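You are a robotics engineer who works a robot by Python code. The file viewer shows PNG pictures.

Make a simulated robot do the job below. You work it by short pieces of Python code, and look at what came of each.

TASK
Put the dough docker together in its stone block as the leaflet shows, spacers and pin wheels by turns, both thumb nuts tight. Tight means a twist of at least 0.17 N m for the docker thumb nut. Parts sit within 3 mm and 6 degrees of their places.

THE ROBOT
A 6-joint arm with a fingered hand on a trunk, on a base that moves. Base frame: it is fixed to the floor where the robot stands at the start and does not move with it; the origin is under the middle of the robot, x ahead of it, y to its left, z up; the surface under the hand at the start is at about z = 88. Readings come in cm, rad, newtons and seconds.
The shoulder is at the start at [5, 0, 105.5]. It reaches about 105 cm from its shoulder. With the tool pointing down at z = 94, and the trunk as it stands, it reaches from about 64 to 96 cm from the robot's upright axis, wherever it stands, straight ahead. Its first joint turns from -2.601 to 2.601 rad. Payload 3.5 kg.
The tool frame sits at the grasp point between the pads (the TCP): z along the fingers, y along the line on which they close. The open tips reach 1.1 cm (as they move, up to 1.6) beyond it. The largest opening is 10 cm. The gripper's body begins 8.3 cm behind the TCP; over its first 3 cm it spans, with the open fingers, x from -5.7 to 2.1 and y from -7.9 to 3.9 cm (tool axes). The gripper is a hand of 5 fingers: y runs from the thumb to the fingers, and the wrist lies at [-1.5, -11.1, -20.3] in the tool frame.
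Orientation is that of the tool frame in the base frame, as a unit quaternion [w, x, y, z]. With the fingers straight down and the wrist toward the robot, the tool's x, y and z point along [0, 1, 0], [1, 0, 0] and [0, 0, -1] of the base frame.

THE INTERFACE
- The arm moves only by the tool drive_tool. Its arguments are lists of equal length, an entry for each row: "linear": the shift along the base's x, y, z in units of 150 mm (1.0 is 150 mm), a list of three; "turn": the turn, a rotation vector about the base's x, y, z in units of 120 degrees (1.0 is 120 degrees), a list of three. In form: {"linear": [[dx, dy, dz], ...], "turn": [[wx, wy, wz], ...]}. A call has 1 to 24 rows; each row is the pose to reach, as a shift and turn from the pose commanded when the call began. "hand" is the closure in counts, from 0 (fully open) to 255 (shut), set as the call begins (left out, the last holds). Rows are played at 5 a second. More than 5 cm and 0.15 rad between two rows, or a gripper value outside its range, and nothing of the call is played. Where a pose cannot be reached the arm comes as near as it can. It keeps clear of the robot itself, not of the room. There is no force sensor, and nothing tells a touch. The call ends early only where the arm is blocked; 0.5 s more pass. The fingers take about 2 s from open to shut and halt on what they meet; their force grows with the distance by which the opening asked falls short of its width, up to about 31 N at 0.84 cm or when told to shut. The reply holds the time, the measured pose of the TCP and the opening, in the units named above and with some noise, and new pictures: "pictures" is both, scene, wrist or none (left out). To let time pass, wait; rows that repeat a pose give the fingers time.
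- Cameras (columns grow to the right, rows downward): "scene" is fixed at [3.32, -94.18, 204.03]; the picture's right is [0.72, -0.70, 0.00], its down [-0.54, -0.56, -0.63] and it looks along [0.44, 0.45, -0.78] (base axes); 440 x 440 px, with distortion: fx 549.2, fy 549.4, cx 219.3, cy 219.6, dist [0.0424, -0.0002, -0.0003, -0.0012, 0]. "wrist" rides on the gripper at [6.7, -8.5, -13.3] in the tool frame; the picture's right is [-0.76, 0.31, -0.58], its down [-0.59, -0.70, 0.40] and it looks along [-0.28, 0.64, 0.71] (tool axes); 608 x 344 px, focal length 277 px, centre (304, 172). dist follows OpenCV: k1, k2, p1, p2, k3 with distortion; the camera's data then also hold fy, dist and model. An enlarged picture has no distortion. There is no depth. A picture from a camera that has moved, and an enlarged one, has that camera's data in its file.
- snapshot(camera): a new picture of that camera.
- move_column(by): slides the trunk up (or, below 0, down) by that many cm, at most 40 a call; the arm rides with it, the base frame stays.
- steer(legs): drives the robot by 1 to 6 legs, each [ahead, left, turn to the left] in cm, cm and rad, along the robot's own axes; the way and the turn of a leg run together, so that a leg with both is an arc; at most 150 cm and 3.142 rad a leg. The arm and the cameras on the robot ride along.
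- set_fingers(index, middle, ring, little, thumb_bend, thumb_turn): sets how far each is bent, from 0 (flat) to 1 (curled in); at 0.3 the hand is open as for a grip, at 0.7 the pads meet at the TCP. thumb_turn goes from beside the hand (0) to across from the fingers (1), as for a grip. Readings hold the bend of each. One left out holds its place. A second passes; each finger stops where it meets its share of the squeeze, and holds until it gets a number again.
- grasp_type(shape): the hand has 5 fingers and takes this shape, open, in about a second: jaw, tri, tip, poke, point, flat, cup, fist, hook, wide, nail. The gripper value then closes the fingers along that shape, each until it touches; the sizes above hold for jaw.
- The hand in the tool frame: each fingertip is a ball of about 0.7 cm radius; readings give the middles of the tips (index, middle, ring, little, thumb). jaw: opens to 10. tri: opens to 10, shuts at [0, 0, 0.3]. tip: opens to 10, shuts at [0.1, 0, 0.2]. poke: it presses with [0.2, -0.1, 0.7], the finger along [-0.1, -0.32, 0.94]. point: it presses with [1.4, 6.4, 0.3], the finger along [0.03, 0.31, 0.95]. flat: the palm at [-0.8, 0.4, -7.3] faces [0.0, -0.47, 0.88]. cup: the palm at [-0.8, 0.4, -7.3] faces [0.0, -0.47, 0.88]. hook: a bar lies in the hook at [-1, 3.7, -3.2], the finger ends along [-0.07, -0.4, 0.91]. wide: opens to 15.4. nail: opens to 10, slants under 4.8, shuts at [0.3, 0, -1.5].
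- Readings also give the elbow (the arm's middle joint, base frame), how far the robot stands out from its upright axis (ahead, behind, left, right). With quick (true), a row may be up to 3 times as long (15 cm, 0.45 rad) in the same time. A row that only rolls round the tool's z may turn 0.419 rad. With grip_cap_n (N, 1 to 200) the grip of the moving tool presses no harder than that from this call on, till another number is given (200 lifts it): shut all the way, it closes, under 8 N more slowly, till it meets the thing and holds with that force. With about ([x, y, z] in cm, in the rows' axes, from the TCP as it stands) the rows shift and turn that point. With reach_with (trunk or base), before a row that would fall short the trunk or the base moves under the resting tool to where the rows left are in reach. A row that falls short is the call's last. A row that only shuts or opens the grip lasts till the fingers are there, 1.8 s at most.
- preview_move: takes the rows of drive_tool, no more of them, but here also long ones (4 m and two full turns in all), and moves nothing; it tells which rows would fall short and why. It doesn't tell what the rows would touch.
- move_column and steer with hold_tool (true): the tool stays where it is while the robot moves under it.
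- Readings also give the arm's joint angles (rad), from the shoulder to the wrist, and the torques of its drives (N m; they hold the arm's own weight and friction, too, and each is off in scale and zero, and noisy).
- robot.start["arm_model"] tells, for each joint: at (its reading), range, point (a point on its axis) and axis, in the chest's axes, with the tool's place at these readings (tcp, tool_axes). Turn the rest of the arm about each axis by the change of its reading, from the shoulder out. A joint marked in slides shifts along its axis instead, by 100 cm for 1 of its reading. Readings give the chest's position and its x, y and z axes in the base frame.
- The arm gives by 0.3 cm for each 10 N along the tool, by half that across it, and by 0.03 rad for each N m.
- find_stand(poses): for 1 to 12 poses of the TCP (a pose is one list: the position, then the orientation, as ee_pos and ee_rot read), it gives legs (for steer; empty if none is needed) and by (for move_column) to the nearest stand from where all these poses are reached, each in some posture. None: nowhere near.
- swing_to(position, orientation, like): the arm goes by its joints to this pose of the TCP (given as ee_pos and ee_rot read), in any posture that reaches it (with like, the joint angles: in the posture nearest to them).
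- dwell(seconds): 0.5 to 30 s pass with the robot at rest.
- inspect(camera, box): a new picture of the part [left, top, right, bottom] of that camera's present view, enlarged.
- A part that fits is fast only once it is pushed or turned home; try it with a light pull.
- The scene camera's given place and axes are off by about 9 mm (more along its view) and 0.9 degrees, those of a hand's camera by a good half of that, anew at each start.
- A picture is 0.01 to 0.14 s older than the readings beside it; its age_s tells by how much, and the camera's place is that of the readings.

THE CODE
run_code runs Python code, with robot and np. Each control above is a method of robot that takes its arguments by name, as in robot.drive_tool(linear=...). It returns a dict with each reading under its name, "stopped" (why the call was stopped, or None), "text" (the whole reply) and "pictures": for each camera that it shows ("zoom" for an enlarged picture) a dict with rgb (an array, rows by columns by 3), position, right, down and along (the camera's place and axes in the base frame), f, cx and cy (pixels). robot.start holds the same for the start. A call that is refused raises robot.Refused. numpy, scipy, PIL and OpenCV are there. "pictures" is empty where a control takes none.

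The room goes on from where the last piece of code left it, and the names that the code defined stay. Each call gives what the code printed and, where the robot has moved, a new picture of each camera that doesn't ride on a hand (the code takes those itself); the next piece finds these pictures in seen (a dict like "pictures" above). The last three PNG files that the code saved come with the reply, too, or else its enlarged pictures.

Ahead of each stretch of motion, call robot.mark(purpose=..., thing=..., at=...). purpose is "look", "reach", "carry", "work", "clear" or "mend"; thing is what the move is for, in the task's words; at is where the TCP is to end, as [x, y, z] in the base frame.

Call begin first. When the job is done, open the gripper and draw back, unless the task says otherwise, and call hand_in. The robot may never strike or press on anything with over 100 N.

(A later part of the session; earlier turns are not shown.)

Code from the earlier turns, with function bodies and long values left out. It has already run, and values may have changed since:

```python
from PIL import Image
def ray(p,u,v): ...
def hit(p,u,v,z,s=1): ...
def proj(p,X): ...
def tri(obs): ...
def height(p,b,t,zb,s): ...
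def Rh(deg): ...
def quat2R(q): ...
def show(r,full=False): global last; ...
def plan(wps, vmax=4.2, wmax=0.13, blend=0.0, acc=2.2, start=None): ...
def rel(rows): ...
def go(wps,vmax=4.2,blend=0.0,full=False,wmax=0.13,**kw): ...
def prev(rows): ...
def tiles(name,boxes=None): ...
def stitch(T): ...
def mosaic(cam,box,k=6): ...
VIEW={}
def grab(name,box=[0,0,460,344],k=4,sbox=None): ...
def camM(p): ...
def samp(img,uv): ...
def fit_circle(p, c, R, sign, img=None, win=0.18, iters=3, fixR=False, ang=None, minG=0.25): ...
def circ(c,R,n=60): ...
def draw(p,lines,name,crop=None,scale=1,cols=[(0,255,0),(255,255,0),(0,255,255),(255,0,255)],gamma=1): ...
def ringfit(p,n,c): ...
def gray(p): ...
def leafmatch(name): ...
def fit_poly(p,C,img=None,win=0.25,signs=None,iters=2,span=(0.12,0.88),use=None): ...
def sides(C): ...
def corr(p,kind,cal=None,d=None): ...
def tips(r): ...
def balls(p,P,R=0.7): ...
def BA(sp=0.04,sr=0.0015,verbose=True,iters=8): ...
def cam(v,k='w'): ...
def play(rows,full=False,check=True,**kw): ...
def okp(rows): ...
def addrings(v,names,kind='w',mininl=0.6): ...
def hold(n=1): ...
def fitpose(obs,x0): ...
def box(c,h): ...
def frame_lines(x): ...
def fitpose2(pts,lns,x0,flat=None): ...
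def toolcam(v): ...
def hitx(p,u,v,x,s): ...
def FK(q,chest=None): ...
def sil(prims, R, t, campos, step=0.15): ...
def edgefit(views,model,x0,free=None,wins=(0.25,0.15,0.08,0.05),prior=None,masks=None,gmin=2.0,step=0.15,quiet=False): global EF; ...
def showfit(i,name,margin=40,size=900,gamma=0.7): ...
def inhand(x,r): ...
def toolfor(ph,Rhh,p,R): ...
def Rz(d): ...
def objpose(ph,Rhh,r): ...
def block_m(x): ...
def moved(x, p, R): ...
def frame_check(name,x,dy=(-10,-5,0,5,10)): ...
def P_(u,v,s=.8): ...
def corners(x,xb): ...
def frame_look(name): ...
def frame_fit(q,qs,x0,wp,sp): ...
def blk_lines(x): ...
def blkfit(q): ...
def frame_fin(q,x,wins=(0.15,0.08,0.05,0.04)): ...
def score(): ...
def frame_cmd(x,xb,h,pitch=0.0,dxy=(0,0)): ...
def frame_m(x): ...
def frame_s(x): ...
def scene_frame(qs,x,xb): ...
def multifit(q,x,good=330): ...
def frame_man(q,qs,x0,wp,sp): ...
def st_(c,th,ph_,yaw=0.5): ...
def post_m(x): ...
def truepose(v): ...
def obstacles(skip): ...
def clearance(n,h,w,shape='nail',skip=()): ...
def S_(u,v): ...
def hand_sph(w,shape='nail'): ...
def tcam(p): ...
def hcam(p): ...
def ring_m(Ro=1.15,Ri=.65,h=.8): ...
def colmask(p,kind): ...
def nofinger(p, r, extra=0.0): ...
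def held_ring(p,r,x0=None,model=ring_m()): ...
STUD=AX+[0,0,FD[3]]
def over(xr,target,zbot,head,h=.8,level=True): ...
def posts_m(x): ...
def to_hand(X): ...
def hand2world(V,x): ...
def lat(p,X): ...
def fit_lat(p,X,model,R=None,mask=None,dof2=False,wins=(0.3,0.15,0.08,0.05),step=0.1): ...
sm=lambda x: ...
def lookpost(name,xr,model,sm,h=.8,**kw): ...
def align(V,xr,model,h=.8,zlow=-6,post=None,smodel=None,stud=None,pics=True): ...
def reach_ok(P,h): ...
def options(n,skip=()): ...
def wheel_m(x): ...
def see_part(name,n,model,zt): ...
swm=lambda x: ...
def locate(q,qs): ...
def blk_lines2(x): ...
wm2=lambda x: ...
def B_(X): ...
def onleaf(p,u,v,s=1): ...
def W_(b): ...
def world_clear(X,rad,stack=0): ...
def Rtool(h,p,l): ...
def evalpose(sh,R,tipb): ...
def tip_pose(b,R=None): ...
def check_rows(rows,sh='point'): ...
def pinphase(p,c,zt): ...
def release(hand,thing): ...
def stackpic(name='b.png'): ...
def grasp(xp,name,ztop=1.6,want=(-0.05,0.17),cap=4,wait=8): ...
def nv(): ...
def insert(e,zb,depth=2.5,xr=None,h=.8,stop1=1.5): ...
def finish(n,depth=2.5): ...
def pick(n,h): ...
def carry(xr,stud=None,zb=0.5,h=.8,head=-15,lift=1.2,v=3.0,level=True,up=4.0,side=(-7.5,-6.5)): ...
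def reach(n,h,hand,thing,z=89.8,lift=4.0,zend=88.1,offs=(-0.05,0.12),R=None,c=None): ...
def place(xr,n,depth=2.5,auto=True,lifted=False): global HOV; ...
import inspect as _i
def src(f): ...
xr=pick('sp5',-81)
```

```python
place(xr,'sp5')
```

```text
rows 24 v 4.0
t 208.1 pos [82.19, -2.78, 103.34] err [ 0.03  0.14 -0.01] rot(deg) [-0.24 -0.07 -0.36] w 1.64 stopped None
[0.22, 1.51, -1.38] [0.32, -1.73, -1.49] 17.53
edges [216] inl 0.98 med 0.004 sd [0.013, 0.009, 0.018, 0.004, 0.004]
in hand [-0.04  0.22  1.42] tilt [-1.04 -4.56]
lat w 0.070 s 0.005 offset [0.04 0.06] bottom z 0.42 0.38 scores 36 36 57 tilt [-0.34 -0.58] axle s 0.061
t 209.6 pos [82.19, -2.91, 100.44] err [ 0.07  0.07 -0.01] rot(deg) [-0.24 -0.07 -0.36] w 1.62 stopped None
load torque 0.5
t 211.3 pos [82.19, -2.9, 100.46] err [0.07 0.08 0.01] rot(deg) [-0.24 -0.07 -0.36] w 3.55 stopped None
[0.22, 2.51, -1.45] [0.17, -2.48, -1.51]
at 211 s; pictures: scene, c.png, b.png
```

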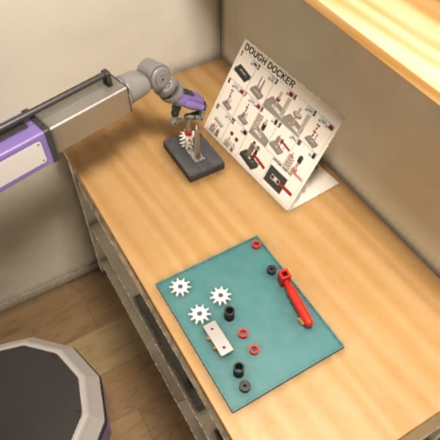

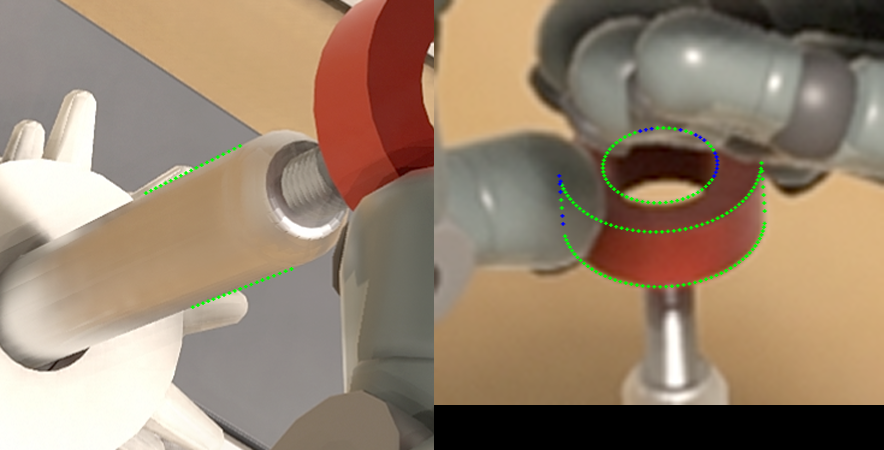

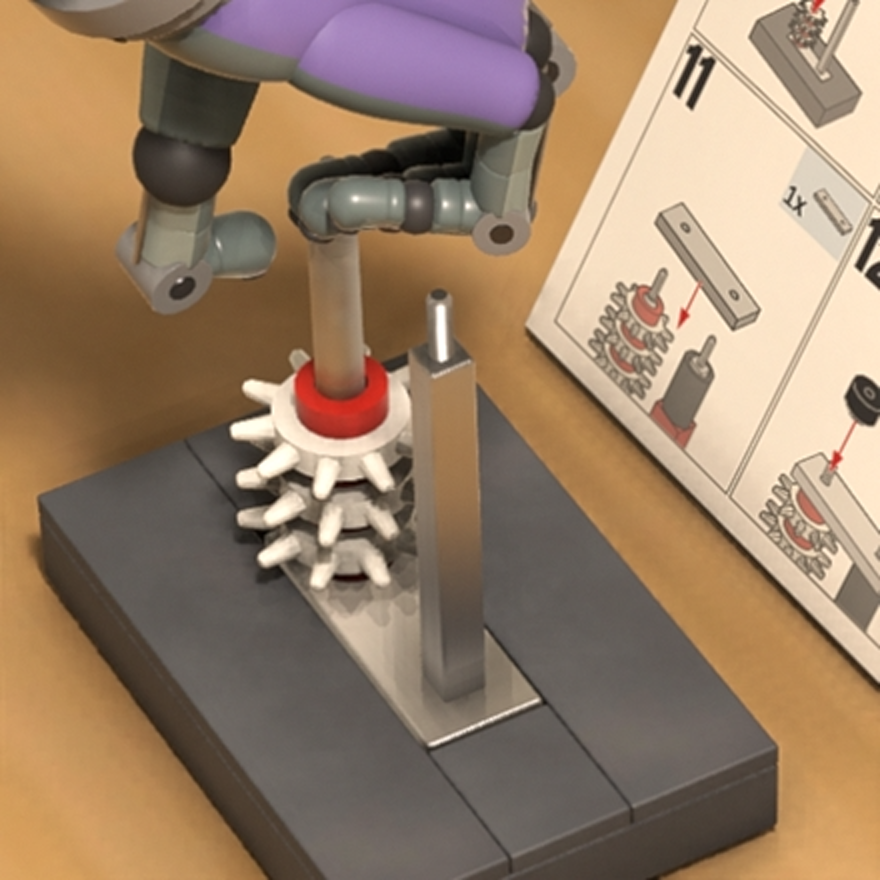

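```python
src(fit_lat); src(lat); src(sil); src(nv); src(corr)
vn=list(VIEW)[-1]; print(vn); V=VIEW[vn]
q=corr(V['w'],'w')
uv=proj(q,STUD+[0,0,-1.85]); print(uv, q['rgb'].shape)
im=draw(q,[],None,crop=[max(0,int(uv[0]-220)),int(uv[1]-200),int(uv[0]+220),int(uv[1]+200)],scale=2.2); Image.fromarray(im).save('a.png')
qs=corr(V['s'],'s'); uv=proj(qs,STUD+[0,0,-1.85]); im=draw(qs,[],None,crop=[int(uv[0]-80),int(uv[1]-90),int(uv[0]+80),int(uv[1]+90)],scale=5); Image.fromarray(im).save('b.png')
```

```text
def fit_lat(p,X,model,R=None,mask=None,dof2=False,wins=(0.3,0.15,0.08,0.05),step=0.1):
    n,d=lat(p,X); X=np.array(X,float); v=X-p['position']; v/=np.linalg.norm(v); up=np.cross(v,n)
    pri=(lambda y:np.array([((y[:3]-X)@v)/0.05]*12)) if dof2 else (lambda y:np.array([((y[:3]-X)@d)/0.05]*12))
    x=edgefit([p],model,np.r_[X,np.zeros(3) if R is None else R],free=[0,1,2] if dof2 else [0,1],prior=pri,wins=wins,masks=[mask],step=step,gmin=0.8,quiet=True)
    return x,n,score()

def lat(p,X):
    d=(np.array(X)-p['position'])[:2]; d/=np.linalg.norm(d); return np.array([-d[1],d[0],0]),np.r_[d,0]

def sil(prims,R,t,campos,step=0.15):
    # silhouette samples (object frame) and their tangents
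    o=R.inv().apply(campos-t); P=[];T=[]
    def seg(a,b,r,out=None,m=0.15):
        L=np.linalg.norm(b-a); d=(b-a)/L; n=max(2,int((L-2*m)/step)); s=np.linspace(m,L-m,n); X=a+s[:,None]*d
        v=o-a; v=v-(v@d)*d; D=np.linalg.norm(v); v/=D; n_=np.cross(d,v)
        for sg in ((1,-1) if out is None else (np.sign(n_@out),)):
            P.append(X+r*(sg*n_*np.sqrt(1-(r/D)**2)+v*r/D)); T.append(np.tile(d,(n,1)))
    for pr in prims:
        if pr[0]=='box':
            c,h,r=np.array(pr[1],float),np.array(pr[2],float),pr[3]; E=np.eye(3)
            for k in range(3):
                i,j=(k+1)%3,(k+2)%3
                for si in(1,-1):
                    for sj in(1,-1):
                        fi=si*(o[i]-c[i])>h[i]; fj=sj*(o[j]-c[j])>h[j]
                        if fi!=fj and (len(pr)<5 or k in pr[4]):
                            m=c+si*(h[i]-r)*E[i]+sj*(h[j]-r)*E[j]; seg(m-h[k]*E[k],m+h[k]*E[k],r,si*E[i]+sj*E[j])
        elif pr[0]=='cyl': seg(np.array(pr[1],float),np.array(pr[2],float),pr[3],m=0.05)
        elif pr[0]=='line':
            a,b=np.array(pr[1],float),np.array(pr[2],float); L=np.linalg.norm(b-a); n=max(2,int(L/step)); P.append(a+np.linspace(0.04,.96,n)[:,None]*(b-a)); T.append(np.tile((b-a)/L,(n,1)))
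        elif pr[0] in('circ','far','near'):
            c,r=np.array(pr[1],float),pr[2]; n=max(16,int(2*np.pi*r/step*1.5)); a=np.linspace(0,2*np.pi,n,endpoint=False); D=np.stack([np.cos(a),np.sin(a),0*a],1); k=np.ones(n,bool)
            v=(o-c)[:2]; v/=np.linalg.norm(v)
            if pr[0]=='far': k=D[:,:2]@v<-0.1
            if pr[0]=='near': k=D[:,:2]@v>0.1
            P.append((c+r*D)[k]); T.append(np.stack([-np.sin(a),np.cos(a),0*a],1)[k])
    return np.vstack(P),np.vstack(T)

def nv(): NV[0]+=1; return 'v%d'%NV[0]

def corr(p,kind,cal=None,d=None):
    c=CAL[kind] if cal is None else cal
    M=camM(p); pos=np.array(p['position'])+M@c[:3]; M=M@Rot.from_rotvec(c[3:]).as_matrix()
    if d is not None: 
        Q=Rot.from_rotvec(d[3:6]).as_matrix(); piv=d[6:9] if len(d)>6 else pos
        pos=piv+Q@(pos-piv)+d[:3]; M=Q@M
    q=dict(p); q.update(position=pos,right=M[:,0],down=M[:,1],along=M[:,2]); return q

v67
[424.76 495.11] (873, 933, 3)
at 211 s; pictures: a.png, b.png
```

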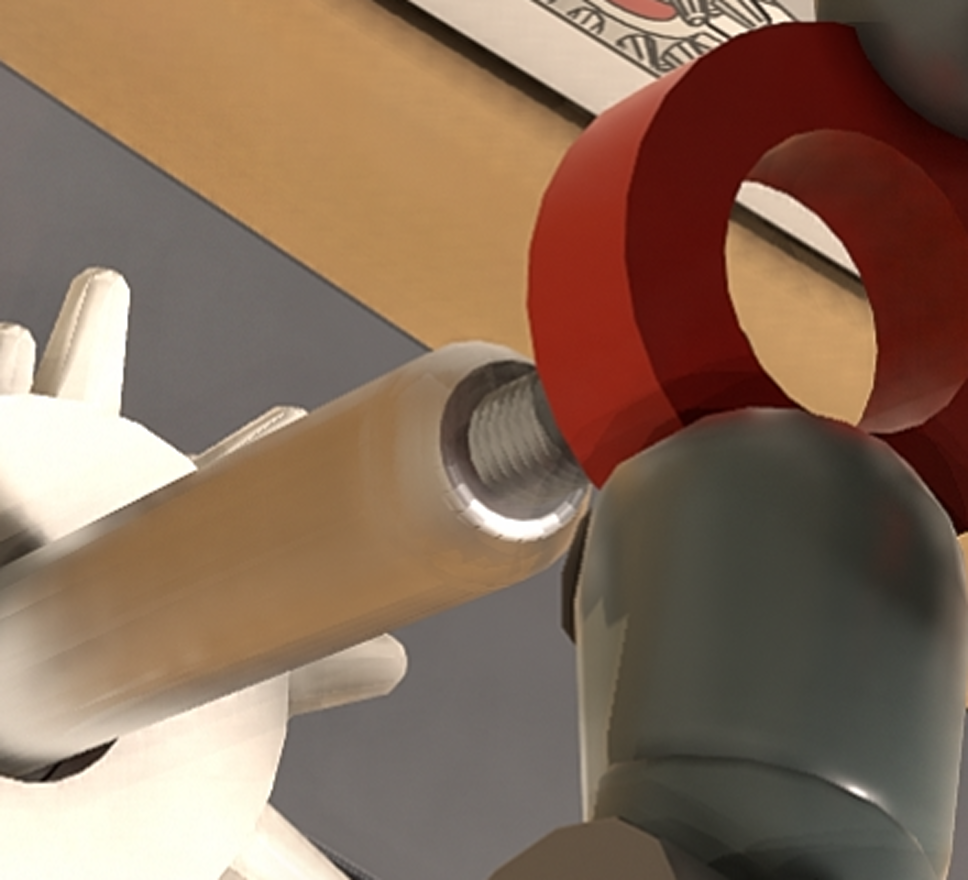

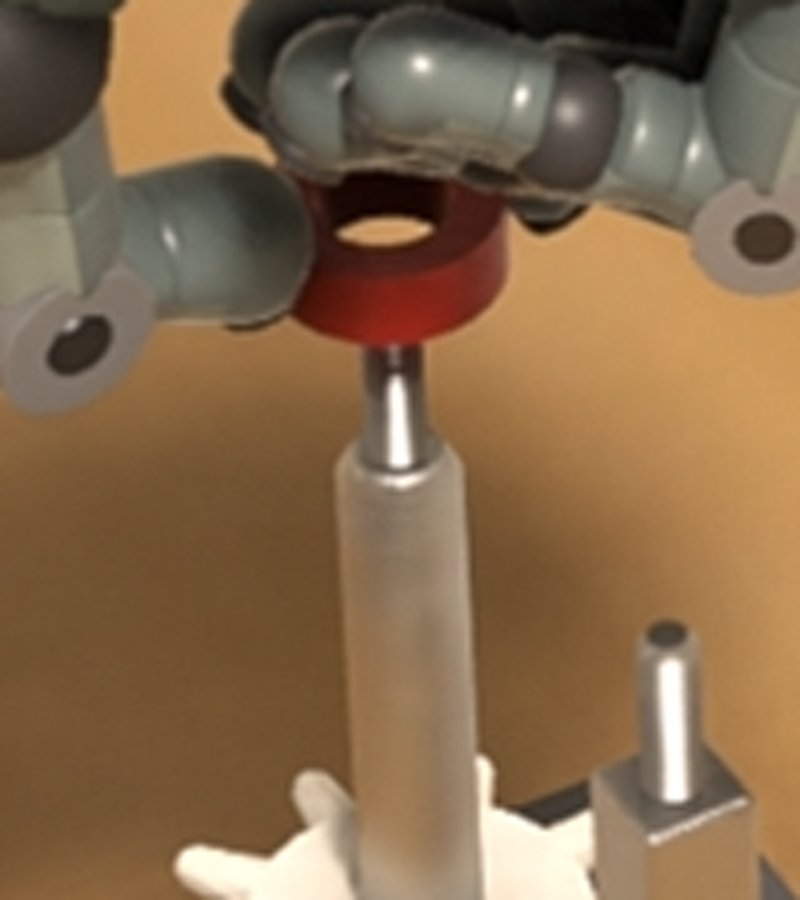

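```python
x=edgefit([q],lambda x:[('circ',[0,0,0],x[6])],np.r_[STUD+[0,0,-1.85],0,0,0,0.42],free=[0,1,6],wins=(0.12,0.06,0.04),step=0.05,gmin=0.8,masks=[lambda uv,P:uv[:,0]<440]); print(x)
print(options('w4'))
xr=pick('w4',-86.4)
```

```text
edges [36] inl 0.89 med 0.01 sd [0.007, 0.018, 0.014]
[ 82.3   -2.79 101.69   0.     0.     0.     0.36]
[(-122.4, -0.75), (-86.4, 0.49), (-50.4, -0.16), (-14.4, -0.33)]
t 216.5 pos [52.69, -45.25, 89.97] err [0.07 0.05 0.17] rot(deg) [0.1  0.35 0.18] w 4.66 stopped None
20 [0.13, 3.11, -1.48] [0.11, -2.99, -1.26] 15.45
part in hand [-0.14  0.04 -0.18] expected [-0.05  0.12 -0.07] score 274
gap angle -0.5544434550194453
t 217.6 pos [52.61, -45.03, 88.26] err [ 0.12 -0.01  0.3 ] rot(deg) [0.22 0.24 0.3 ] w 4.61 stopped None
contact torque 4.5
t 219.6 pos [52.56, -45.04, 88.24] err [ 0.07 -0.02  0.28] rot(deg) [-0.12  0.23  0.18] w 3.47 stopped None
[0.16, 2.4, -1.41] [0.21, -2.6, -1.41] 4.2
edges [271] inl 0.96 med 0.004 sd [0.012, 0.008, 0.016, 0.002, 0.002]
in hand [0.12 0.15 1.49] tilt [0.86 1.37]
at 220 s; pictures: scene, a.png, b.png
```

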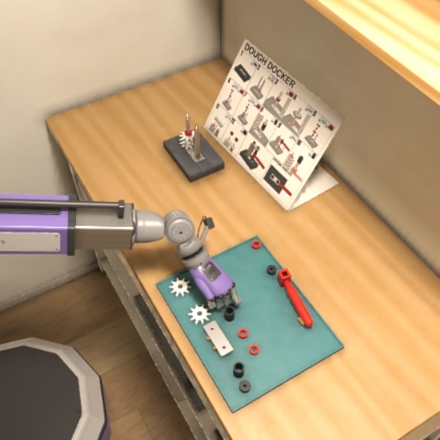

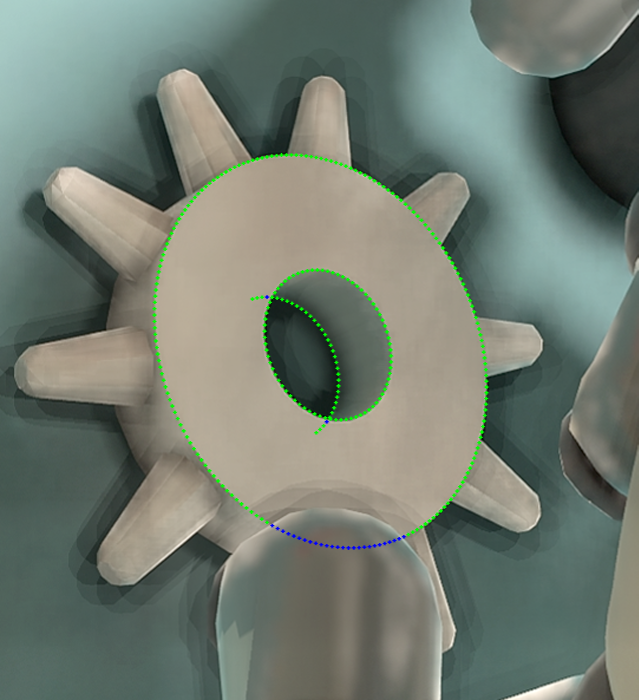

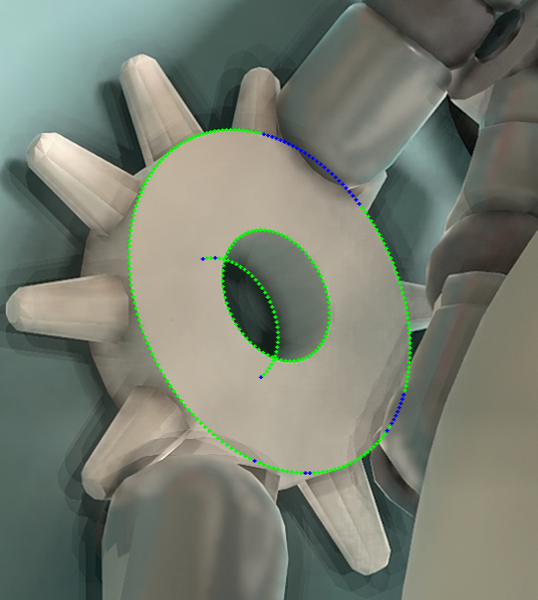

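```python
place(xr,'w4')
```

```text
t 224.0 pos [70.12, -17.17, 99.99] err [ 0.22 -0.11 -0.01] rot(deg) [-0.03  0.23  0.11] w 3.4 stopped None
[0.16, 2.4, -1.41] [0.17, -2.51, -1.41]
t 226.7 pos [82.3, -3.06, 103.27] err [ 0.15 -0.14 -0.08] rot(deg) [-0.02  0.23  0.04] w 3.37 stopped None
[0.16, 2.4, -1.41] [0.17, -2.51, -1.41] 16.77
edges [274] inl 0.94 med 0.005 sd [0.012, 0.009, 0.016, 0.002, 0.002]
in hand [0.22 0.11 1.45] tilt [2.59 3.01]
lat w 0.071 s -0.186 offset [ 0.17 -0.09] bottom z 0.42 0.36 scores 22 19 48 tilt [0.48 1.26] axle s 0.061
t 228.0 pos [82.12, -2.89, 100.39] err [ 0.13 -0.06 -0.08] rot(deg) [-0.02  0.23  0.04] w 3.37 stopped None
load torque -0.2
t 229.0 pos [82.11, -2.89, 100.42] err [ 0.12 -0.06 -0.05] rot(deg) [-0.02  0.23  0.04] w 4.82 stopped None
[0.09, 3.12, -1.41] [0.1, -3.09, -1.23]
at 229 s; pictures: scene, c.png, b.png
```

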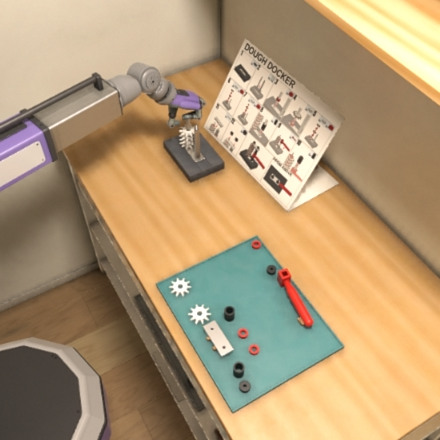

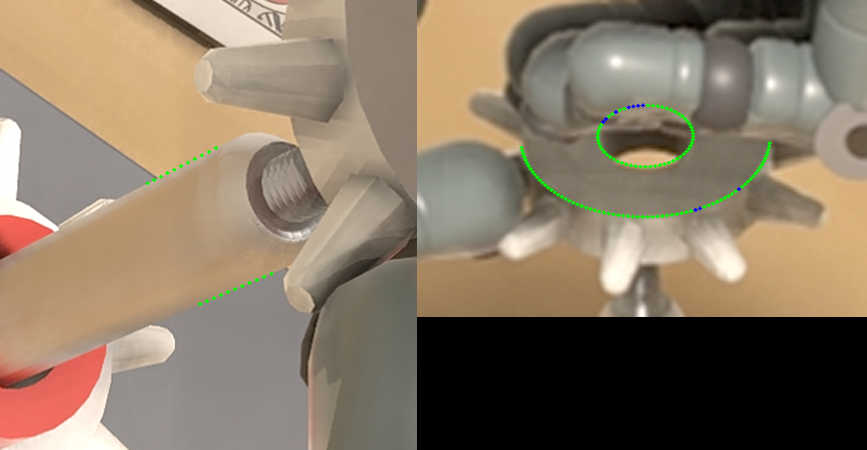

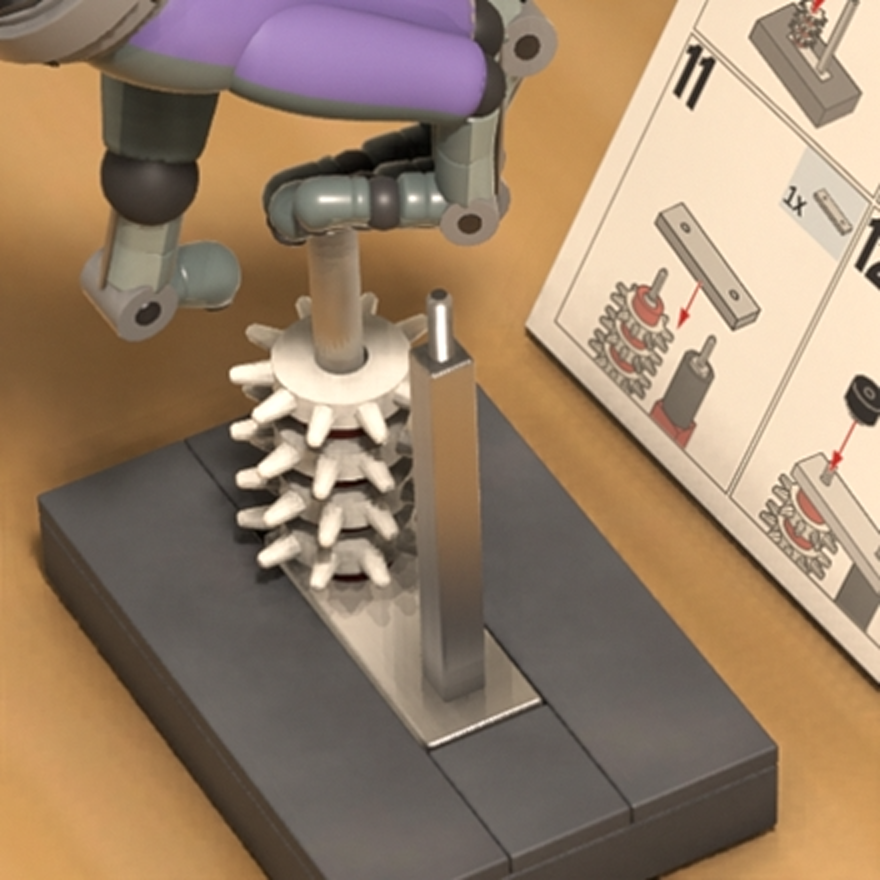

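```python
for n in ['sp4','sp6']: print(n,[o for o in options(n) if o[1]>0.2])
for n in ['w5','w1']: print(n,options(n))
```

```text
sp4 [(-147.0, 0.58), (-144.0, 0.65), (-141.0, 0.74), (-138.0, 0.7), (-135.0, 0.45)]
sp6 [(-150.0, 0.38), (-147.0, 0.6), (-144.0, 0.69), (-141.0, 0.47), (-138.0, 0.25)]
w5 [(-134.7, -0.19), (-98.7, -0.72), (-62.7, -0.15), (-26.7, 0.2), (9.3, 0.2)]
w1 [(-98.7, 0.03), (9.3, 0.2)]
at 229 s; pictures: none, as the robot has not moved
```

```python
xr=pick('sp4',-140)
```

```text
t 234.4 pos [49.19, -55.98, 89.76] err [ 0.02  0.   -0.04] rot(deg) [ 0.1  -0.05 -0.05] w 3.41 stopped None
22 [0.27, 2.4, -1.44] [0.21, -2.47, -1.47] 17.51
part in hand [-0.24  0.06 -0.01] expected [-0.05  0.12 -0.07] score 268
t 235.5 pos [49.4, -55.79, 88.09] err [ 0.18 -0.04 -0.07] rot(deg) [ 0.05  0.1  -0.05] w 3.43 stopped None
contact torque 1.9
t 238.3 pos [49.41, -55.77, 88.06] err [ 0.19 -0.02 -0.1 ] rot(deg) [ 0.1  -0.05 -0.05] w 1.71 stopped None
[0.33, 1.67, -1.42] [0.28, -1.75, -1.5] 0.7
edges [230] inl 0.99 med 0.003 sd [0.013, 0.009, 0.017, 0.003, 0.004]
in hand [-0.02  0.14  1.53] tilt [ 0.23 -1.44]
at 238 s; pictures: scene, a.png, b.png
```

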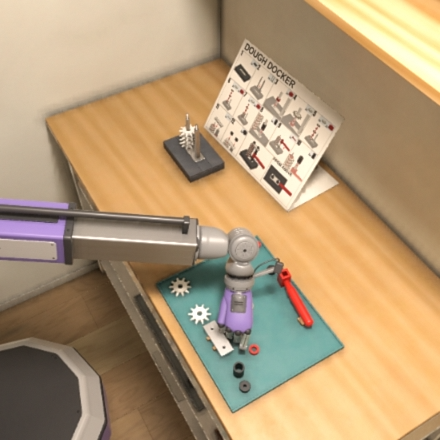

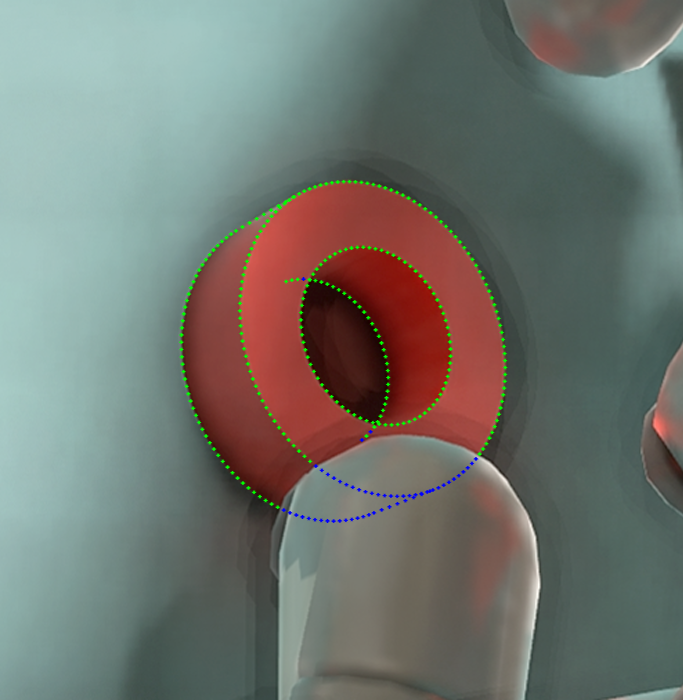

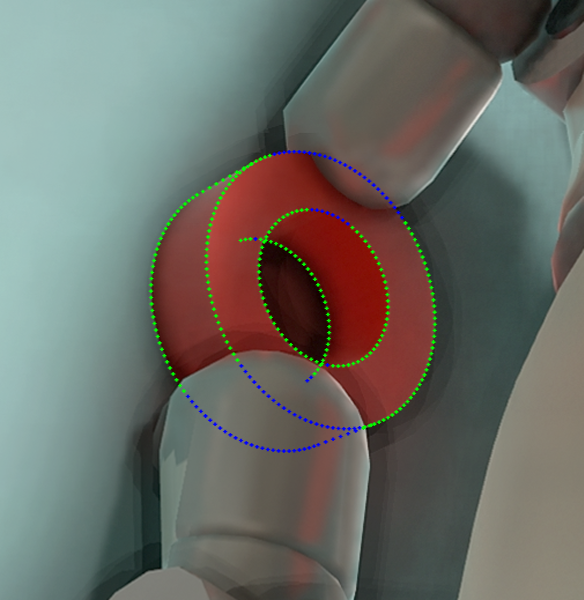

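```python
place(xr,'sp4')
```

```text
t 239.8 pos [49.29, -55.66, 90.77] err [0.07 0.09 0.11] rot(deg) [ 0.1  -0.05 -0.05] w 1.7 stopped None
rows 24 v 3.25
t 245.6 pos [82.18, -2.95, 103.42] err [ 0.02 -0.13  0.07] rot(deg) [-0.19  0.24 -0.03] w 1.7 stopped None
[0.3, 1.53, -1.45] [0.28, -1.75, -1.5] 17.62
edges [220] inl 0.96 med 0.004 sd [0.014, 0.009, 0.019, 0.004, 0.004]
in hand [-0.01  0.14  1.43] tilt [ 0.54 -4.76]
lat w 0.052 s -0.024 offset [0.05 0.02] bottom z 0.5 0.45 scores 13 17 62 tilt [ 1.05 -0.98] axle s 0.06
t 247.1 pos [82.0, -2.8, 100.54] err [-0.1   0.05  0.15] rot(deg) [ 0.09  0.23 -0.24] w 1.7 stopped None
load torque -0.2
t 248.7 pos [82.01, -2.8, 100.57] err [-0.09  0.05  0.18] rot(deg) [ 0.09  0.23 -0.24] w 3.53 stopped None
[0.16, 2.5, -1.43] [0.31, -2.48, -1.54]
at 249 s; pictures: scene, c.png, b.png
```

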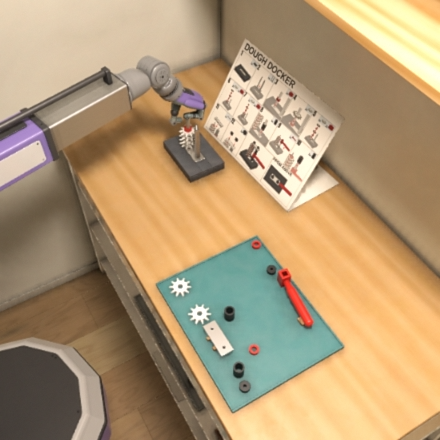

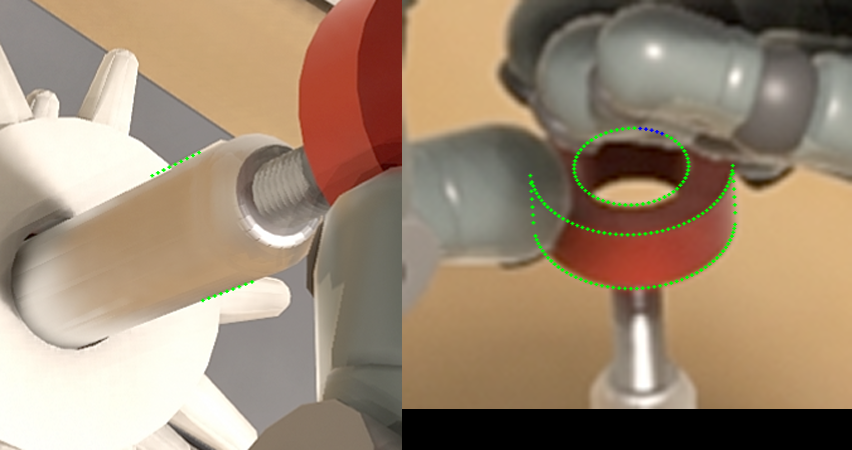

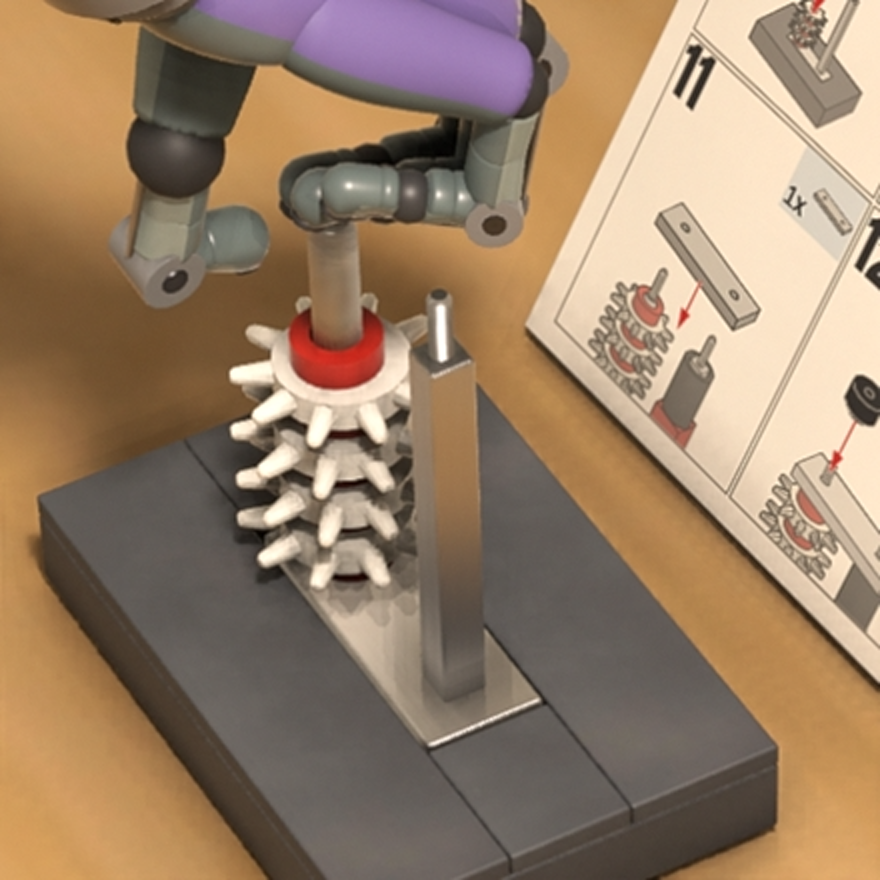

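```python
names=[k for k in VIEW if 's' in VIEW[k]][-3:]; print(names)
ims=[]
for k in names:
    q=corr(VIEW[k]['w'],'w')
    a,n_,s=fit_lat(q,STUD,lambda x:[('cyl',[0,0,-4],[0,0,-2.3],.6)],wins=(0.2,0.15,0.08,0.05))
    best=None
    for dz in (-.2,0,.2):
        x=edgefit([q],lambda x:[('near',[0,0,-1.85],x[6]),('cyl',[0,0,-3.3],[0,0,-2.3],.6)],np.r_[a[:3]+[0,0,dz],0,0,0,0.42],free=[0,1,6],wins=(0.08,0.05,0.04),step=0.05,gmin=0.8,quiet=True); sc=score()
        if best is None or sc>best[0]: best=(sc,x,showfit(0,None,size=450,margin=60))
    print(k,a[:3],best[1],best[0],(best[1][:3]-a[:3])@n_); ims.append(best[2])
H=max(i.shape[0] for i in ims); Image.fromarray(np.hstack([np.pad(i,((0,H-i.shape[0]),(0,0),(0,0))) for i in ims])).save('a.png')
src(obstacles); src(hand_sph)
```

```text
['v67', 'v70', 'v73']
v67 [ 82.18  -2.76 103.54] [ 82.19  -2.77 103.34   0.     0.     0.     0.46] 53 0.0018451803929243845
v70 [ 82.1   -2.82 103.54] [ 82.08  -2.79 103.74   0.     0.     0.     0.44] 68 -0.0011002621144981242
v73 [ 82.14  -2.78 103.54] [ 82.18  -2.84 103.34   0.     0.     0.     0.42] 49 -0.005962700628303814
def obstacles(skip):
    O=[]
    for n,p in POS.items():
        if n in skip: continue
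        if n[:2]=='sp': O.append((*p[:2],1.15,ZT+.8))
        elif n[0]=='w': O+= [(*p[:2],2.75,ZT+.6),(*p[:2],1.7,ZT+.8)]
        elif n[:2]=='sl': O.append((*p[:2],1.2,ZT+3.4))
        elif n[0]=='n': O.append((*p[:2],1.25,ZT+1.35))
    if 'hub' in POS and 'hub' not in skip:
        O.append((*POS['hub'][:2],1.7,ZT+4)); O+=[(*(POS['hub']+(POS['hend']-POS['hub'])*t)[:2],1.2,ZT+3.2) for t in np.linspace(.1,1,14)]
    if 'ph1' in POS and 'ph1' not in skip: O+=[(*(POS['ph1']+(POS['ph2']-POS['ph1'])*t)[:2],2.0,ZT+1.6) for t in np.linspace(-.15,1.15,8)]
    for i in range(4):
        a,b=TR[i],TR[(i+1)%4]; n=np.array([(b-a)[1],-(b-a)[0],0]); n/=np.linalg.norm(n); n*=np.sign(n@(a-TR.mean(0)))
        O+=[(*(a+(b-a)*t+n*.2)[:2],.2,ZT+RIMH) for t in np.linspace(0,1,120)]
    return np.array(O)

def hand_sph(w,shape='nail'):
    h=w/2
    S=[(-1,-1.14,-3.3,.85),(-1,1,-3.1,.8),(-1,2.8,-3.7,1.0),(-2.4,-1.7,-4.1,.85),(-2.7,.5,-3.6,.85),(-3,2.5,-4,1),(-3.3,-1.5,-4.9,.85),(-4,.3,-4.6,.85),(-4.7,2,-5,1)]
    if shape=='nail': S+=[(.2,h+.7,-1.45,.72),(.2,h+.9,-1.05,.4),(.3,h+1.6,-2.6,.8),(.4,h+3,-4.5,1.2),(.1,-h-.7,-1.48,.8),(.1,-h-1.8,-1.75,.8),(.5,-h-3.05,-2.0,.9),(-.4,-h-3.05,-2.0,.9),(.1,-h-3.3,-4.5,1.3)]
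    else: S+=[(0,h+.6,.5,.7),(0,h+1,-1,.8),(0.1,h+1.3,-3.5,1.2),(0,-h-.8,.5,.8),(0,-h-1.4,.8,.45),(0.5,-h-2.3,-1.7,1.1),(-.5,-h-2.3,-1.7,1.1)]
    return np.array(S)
at 249 s; pictures: a.png
```

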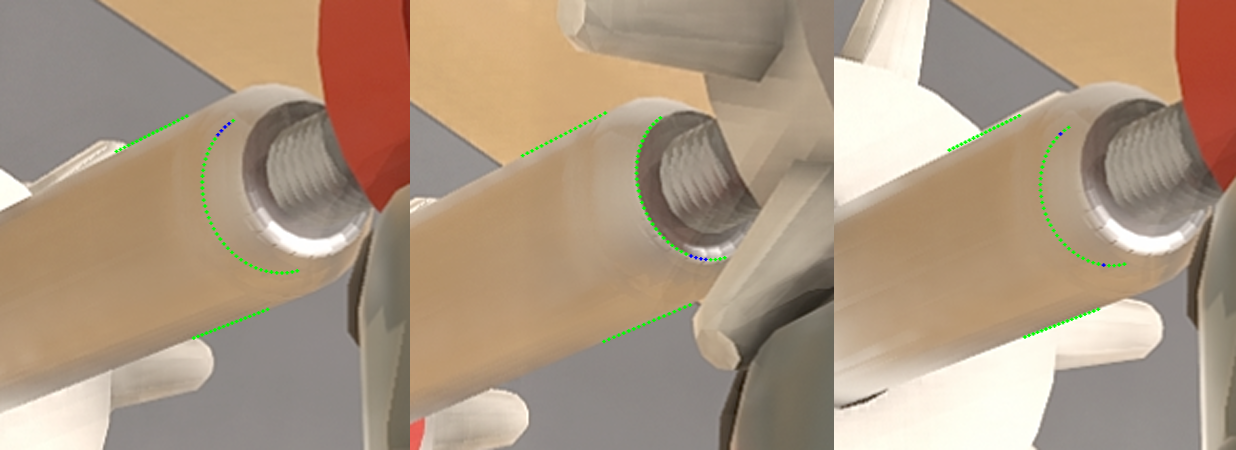

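```python
xr=pick('w5',-26.7)
```

```text
t 254.1 pos [45.66, -45.62, 89.7] err [ 0.   -0.27 -0.1 ] rot(deg) [-0.32  0.07  0.04] w 4.65 stopped None
21 [0.11, 3.01, -1.33] [0.09, -2.97, -1.28] 13.23
part in hand [-0.18  0.21 -0.03] expected [-0.05  0.12 -0.07] score 254
gap angle -0.24647433235637095
t 255.1 pos [45.42, -45.24, 88.23] err [ 0.03 -0.08  0.12] rot(deg) [-0.28  0.23  0.04] w 4.63 stopped None
contact torque 2.1
t 257.3 pos [45.41, -45.23, 88.28] err [ 0.02 -0.07  0.17] rot(deg) [-0.45 -0.14 -0.12] w 3.38 stopped None
[0.14, 2.22, -1.24] [0.26, -2.73, -1.39] 2.7
edges [269] inl 0.94 med 0.004 sd [0.011, 0.008, 0.016, 0.003, 0.002]
in hand [0.   0.18 1.43] tilt [0.65 1.03]
at 257 s; pictures: scene, a.png, b.png
```

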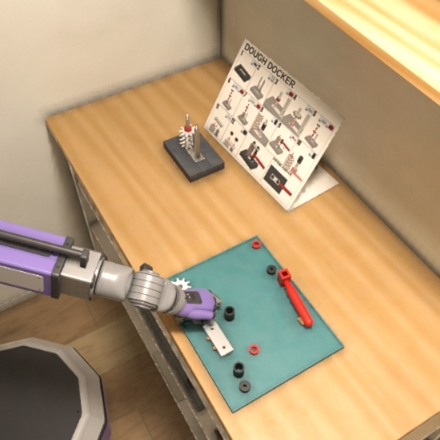

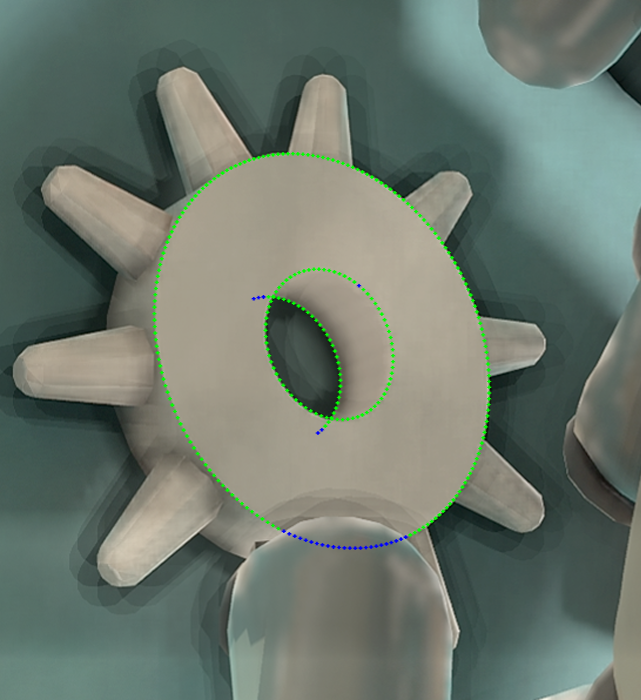

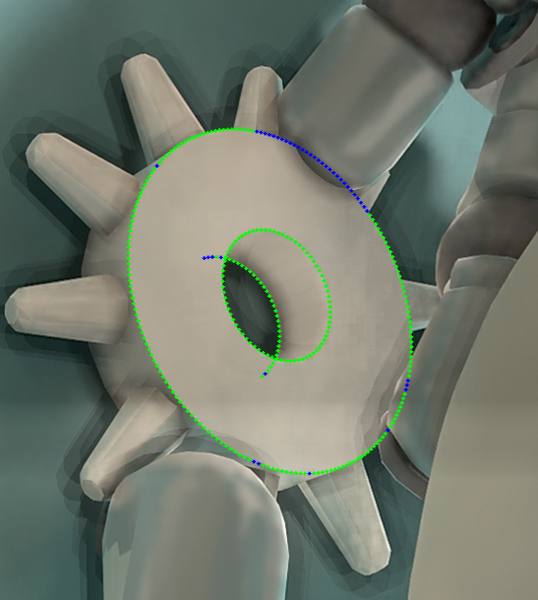

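```python
place(xr,'w5',auto=False)
```

```text
t 262.3 pos [69.14, -16.47, 100.03] err [ 0.1  -0.05  0.03] rot(deg) [ 0.1  -0.11  0.05] w 3.22 stopped None
[0.19, 2.29, -1.34] [0.19, -2.63, -1.42]
t 265.0 pos [82.29, -3.0, 103.39] err [ 0.03 -0.03  0.03] rot(deg) [ 0.1  -0.11  0.05] w 3.23 stopped None
[0.19, 2.29, -1.34] [0.19, -2.63, -1.42] 17.05
edges [270] inl 0.93 med 0.006 sd [0.011, 0.008, 0.016, 0.003, 0.003]
in hand [0.08 0.13 1.4 ] tilt [1.34 1.15]
lat w 0.120 s -0.148 offset [ 0.17 -0.02] bottom z 0.45 0.39 scores 15 16 45 tilt [-1.26 -0.66] axle s 0.06
at 265 s; pictures: scene, c.png
```

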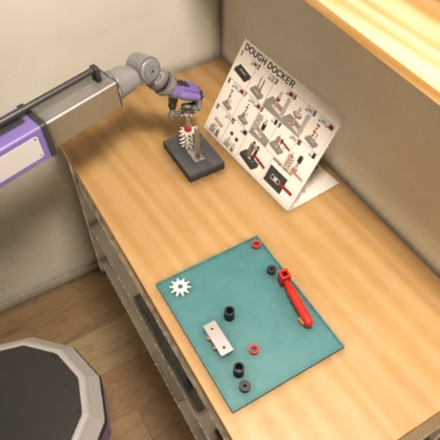

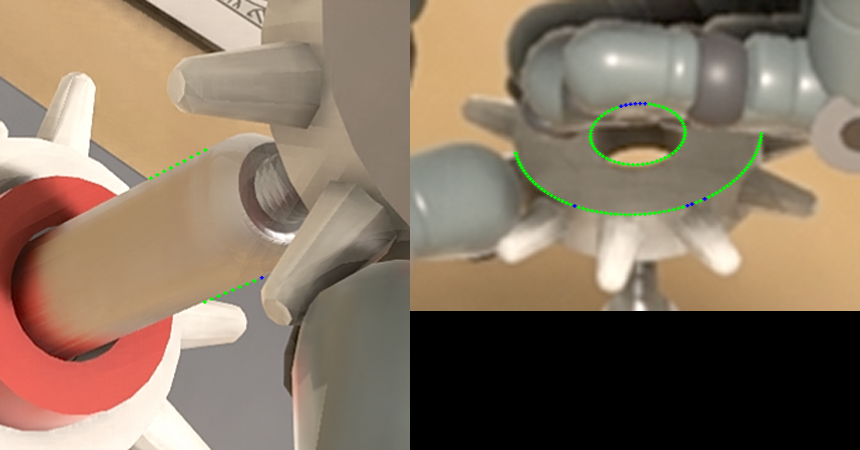

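```python
finish('w5'); print([o for o in options('sp6') if o[1]>0.2])
```

```text
t 266.4 pos [82.11, -2.88, 100.34] err [ 0.03  0.06 -0.11] rot(deg) [-0.07 -0.08  0.14] w 3.23 stopped None
load torque -0.1
t 267.5 pos [82.09, -2.88, 100.35] err [ 0.01  0.06 -0.1 ] rot(deg) [-0.05  0.08  0.14] w 4.77 stopped None
[0.09, 3.12, -1.42] [0.11, -3.01, -1.26]
[(-150.0, 0.38), (-147.0, 0.6), (-144.0, 0.83), (-141.0, 0.88), (-138.0, 0.72), (-135.0, 0.57), (-132.0, 0.43), (-129.0, 0.32), (-126.0, 0.23), (-84.0, 0.28), (-81.0, 0.29), (-78.0, 0.23)]
at 268 s; pictures: scene, b.png
```

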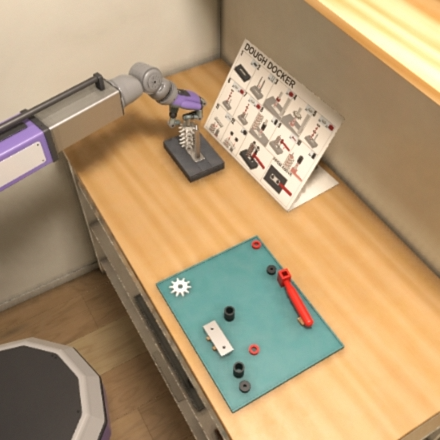

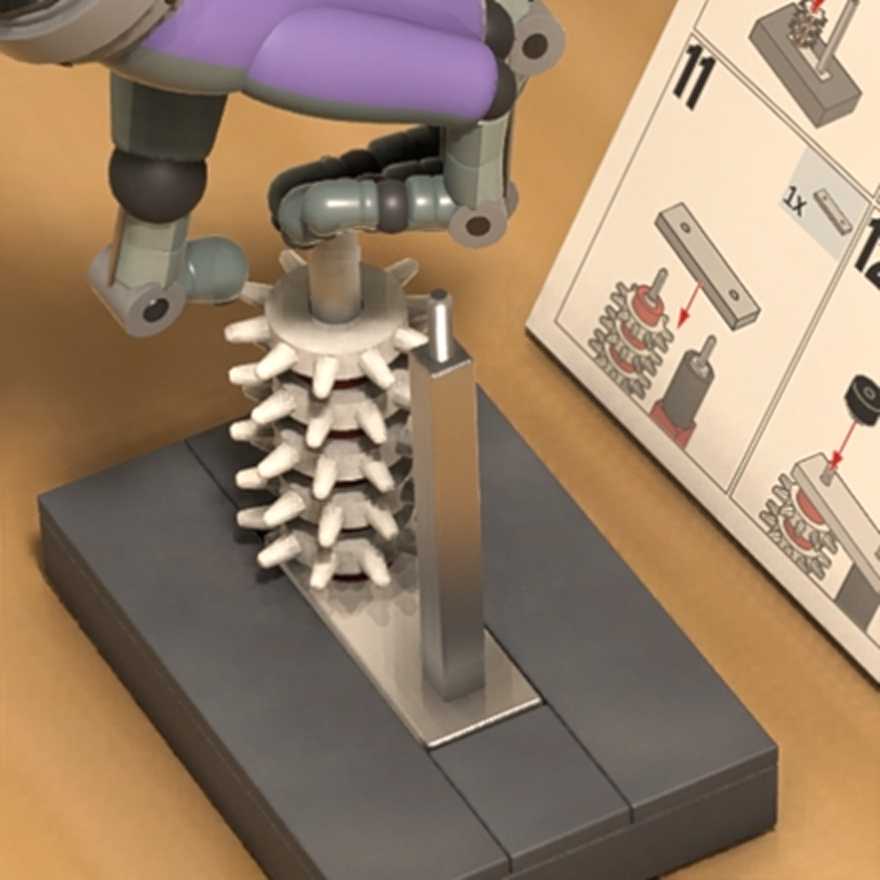

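```python
xr=pick('sp6',-138)
```

```text
t 273.3 pos [48.1, -60.7, 89.91] err [ 0.12 -0.17  0.11] rot(deg) [0.35 0.22 0.2 ] w 3.35 stopped None
24 [0.17, 2.41, -1.33] [0.23, -2.54, -1.52] 17.99
part in hand [-0.23 -0.13 -0.19] expected [-0.05  0.12 -0.07] score 246
t 274.2 pos [47.99, -60.25, 88.24] err [ 0.11 -0.09  0.26] rot(deg) [0.24 0.27 0.2 ] w 3.37 stopped None
contact torque 2.9
t 277.3 pos [48.01, -60.16, 88.23] err [ 0.13 -0.    0.25] rot(deg) [0.35 0.22 0.2 ] w 1.67 stopped None
[0.49, 1.54, -1.49] [0.33, -1.74, -1.47] 1.8
edges [225] inl 0.97 med 0.003 sd [0.013, 0.008, 0.017, 0.003, 0.004]
in hand [-0.09  0.3   1.53] tilt [ 0.31 -1.42]
at 277 s; pictures: scene, a.png, b.png
```

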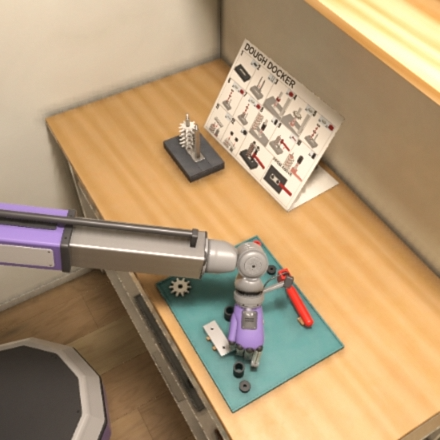

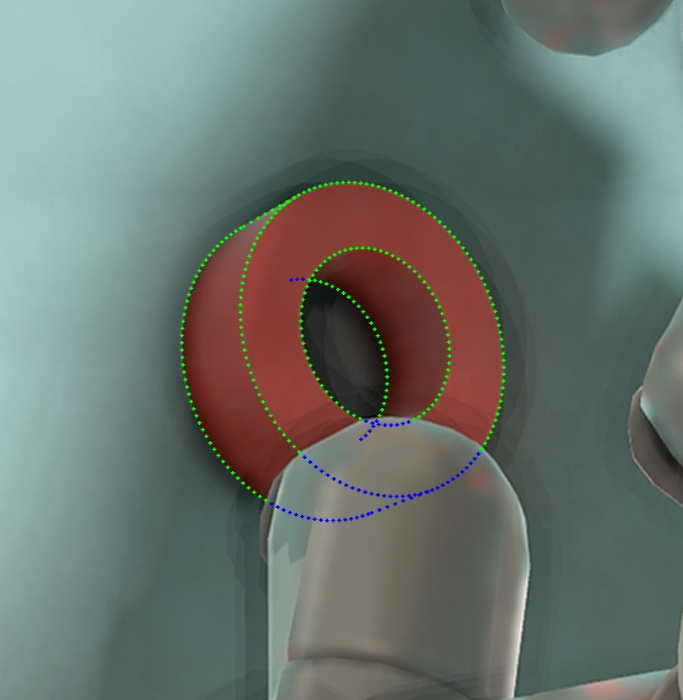

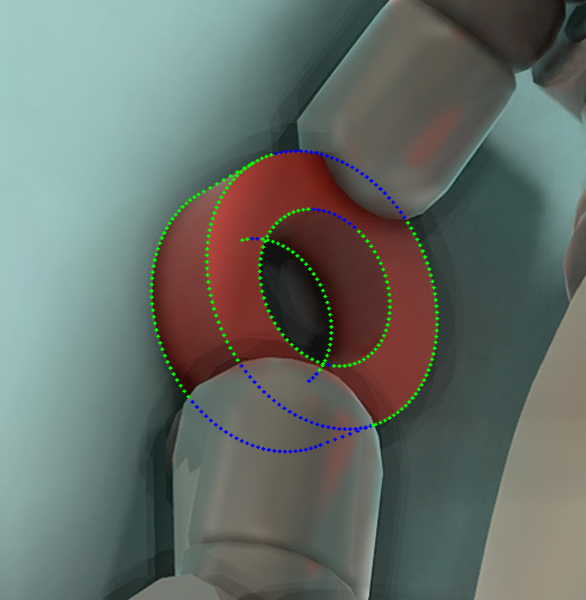

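```python
place(xr,'sp6',auto=False)
```

```text
t 278.5 pos [48.09, -60.24, 90.42] err [ 0.21 -0.08 -0.06] rot(deg) [0.35 0.22 0.2 ] w 1.63 stopped None
rows 24 v 3.5
t 284.3 pos [82.26, -3.02, 103.34] err [ 0.07 -0.03 -0.  ] rot(deg) [-0.21  0.09 -0.2 ] w 1.62 stopped None
[0.49, 1.54, -1.49] [0.33, -1.74, -1.47] 17.84
edges [228] inl 0.98 med 0.004 sd [0.013, 0.009, 0.018, 0.004, 0.004]
in hand [-0.09  0.31  1.45] tilt [ 1.66 -5.09]
lat w 0.057 s 0.080 offset [-0.01  0.11] bottom z 0.45 0.41 scores 18 7 64 tilt [ 2.09 -1.83] axle s 0.062
at 284 s; pictures: scene, c.png
```

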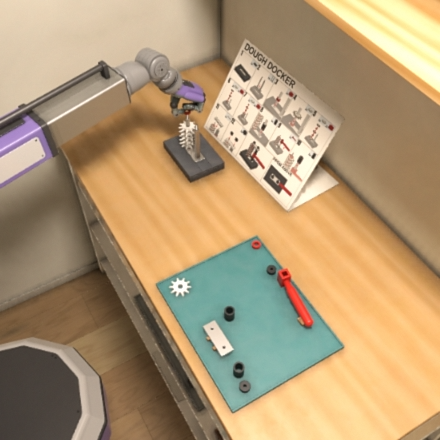

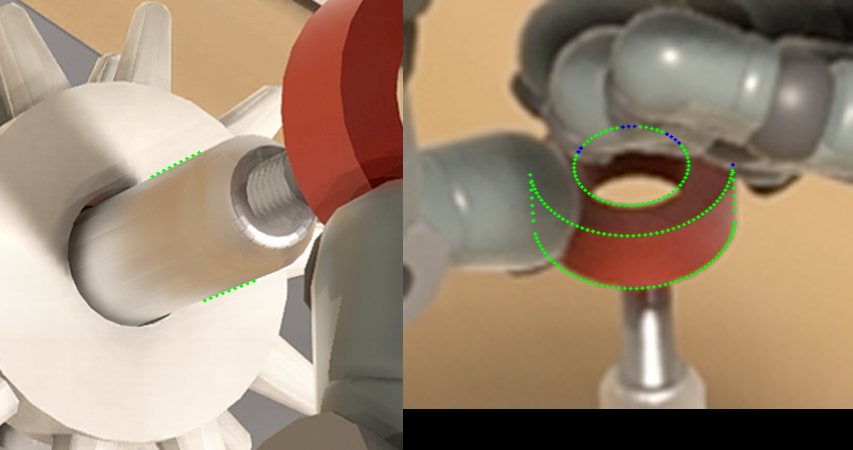

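```python
finish('sp6'); print(options('w1'))
```

```text
t 285.9 pos [82.19, -3.19, 100.4] err [ 0.01 -0.07 -0.04] rot(deg) [-0.35 -0.03 -0.34] w 1.63 stopped None
load torque 0.1
t 287.4 pos [82.23, -3.21, 100.41] err [ 0.05 -0.09 -0.03] rot(deg) [-0.35 -0.03 -0.34] w 3.42 stopped None
[0.14, 2.45, -1.39] [0.18, -2.46, -1.51]
[(-98.7, 0.03), (9.3, 0.2)]
at 287 s; pictures: scene, b.png
```

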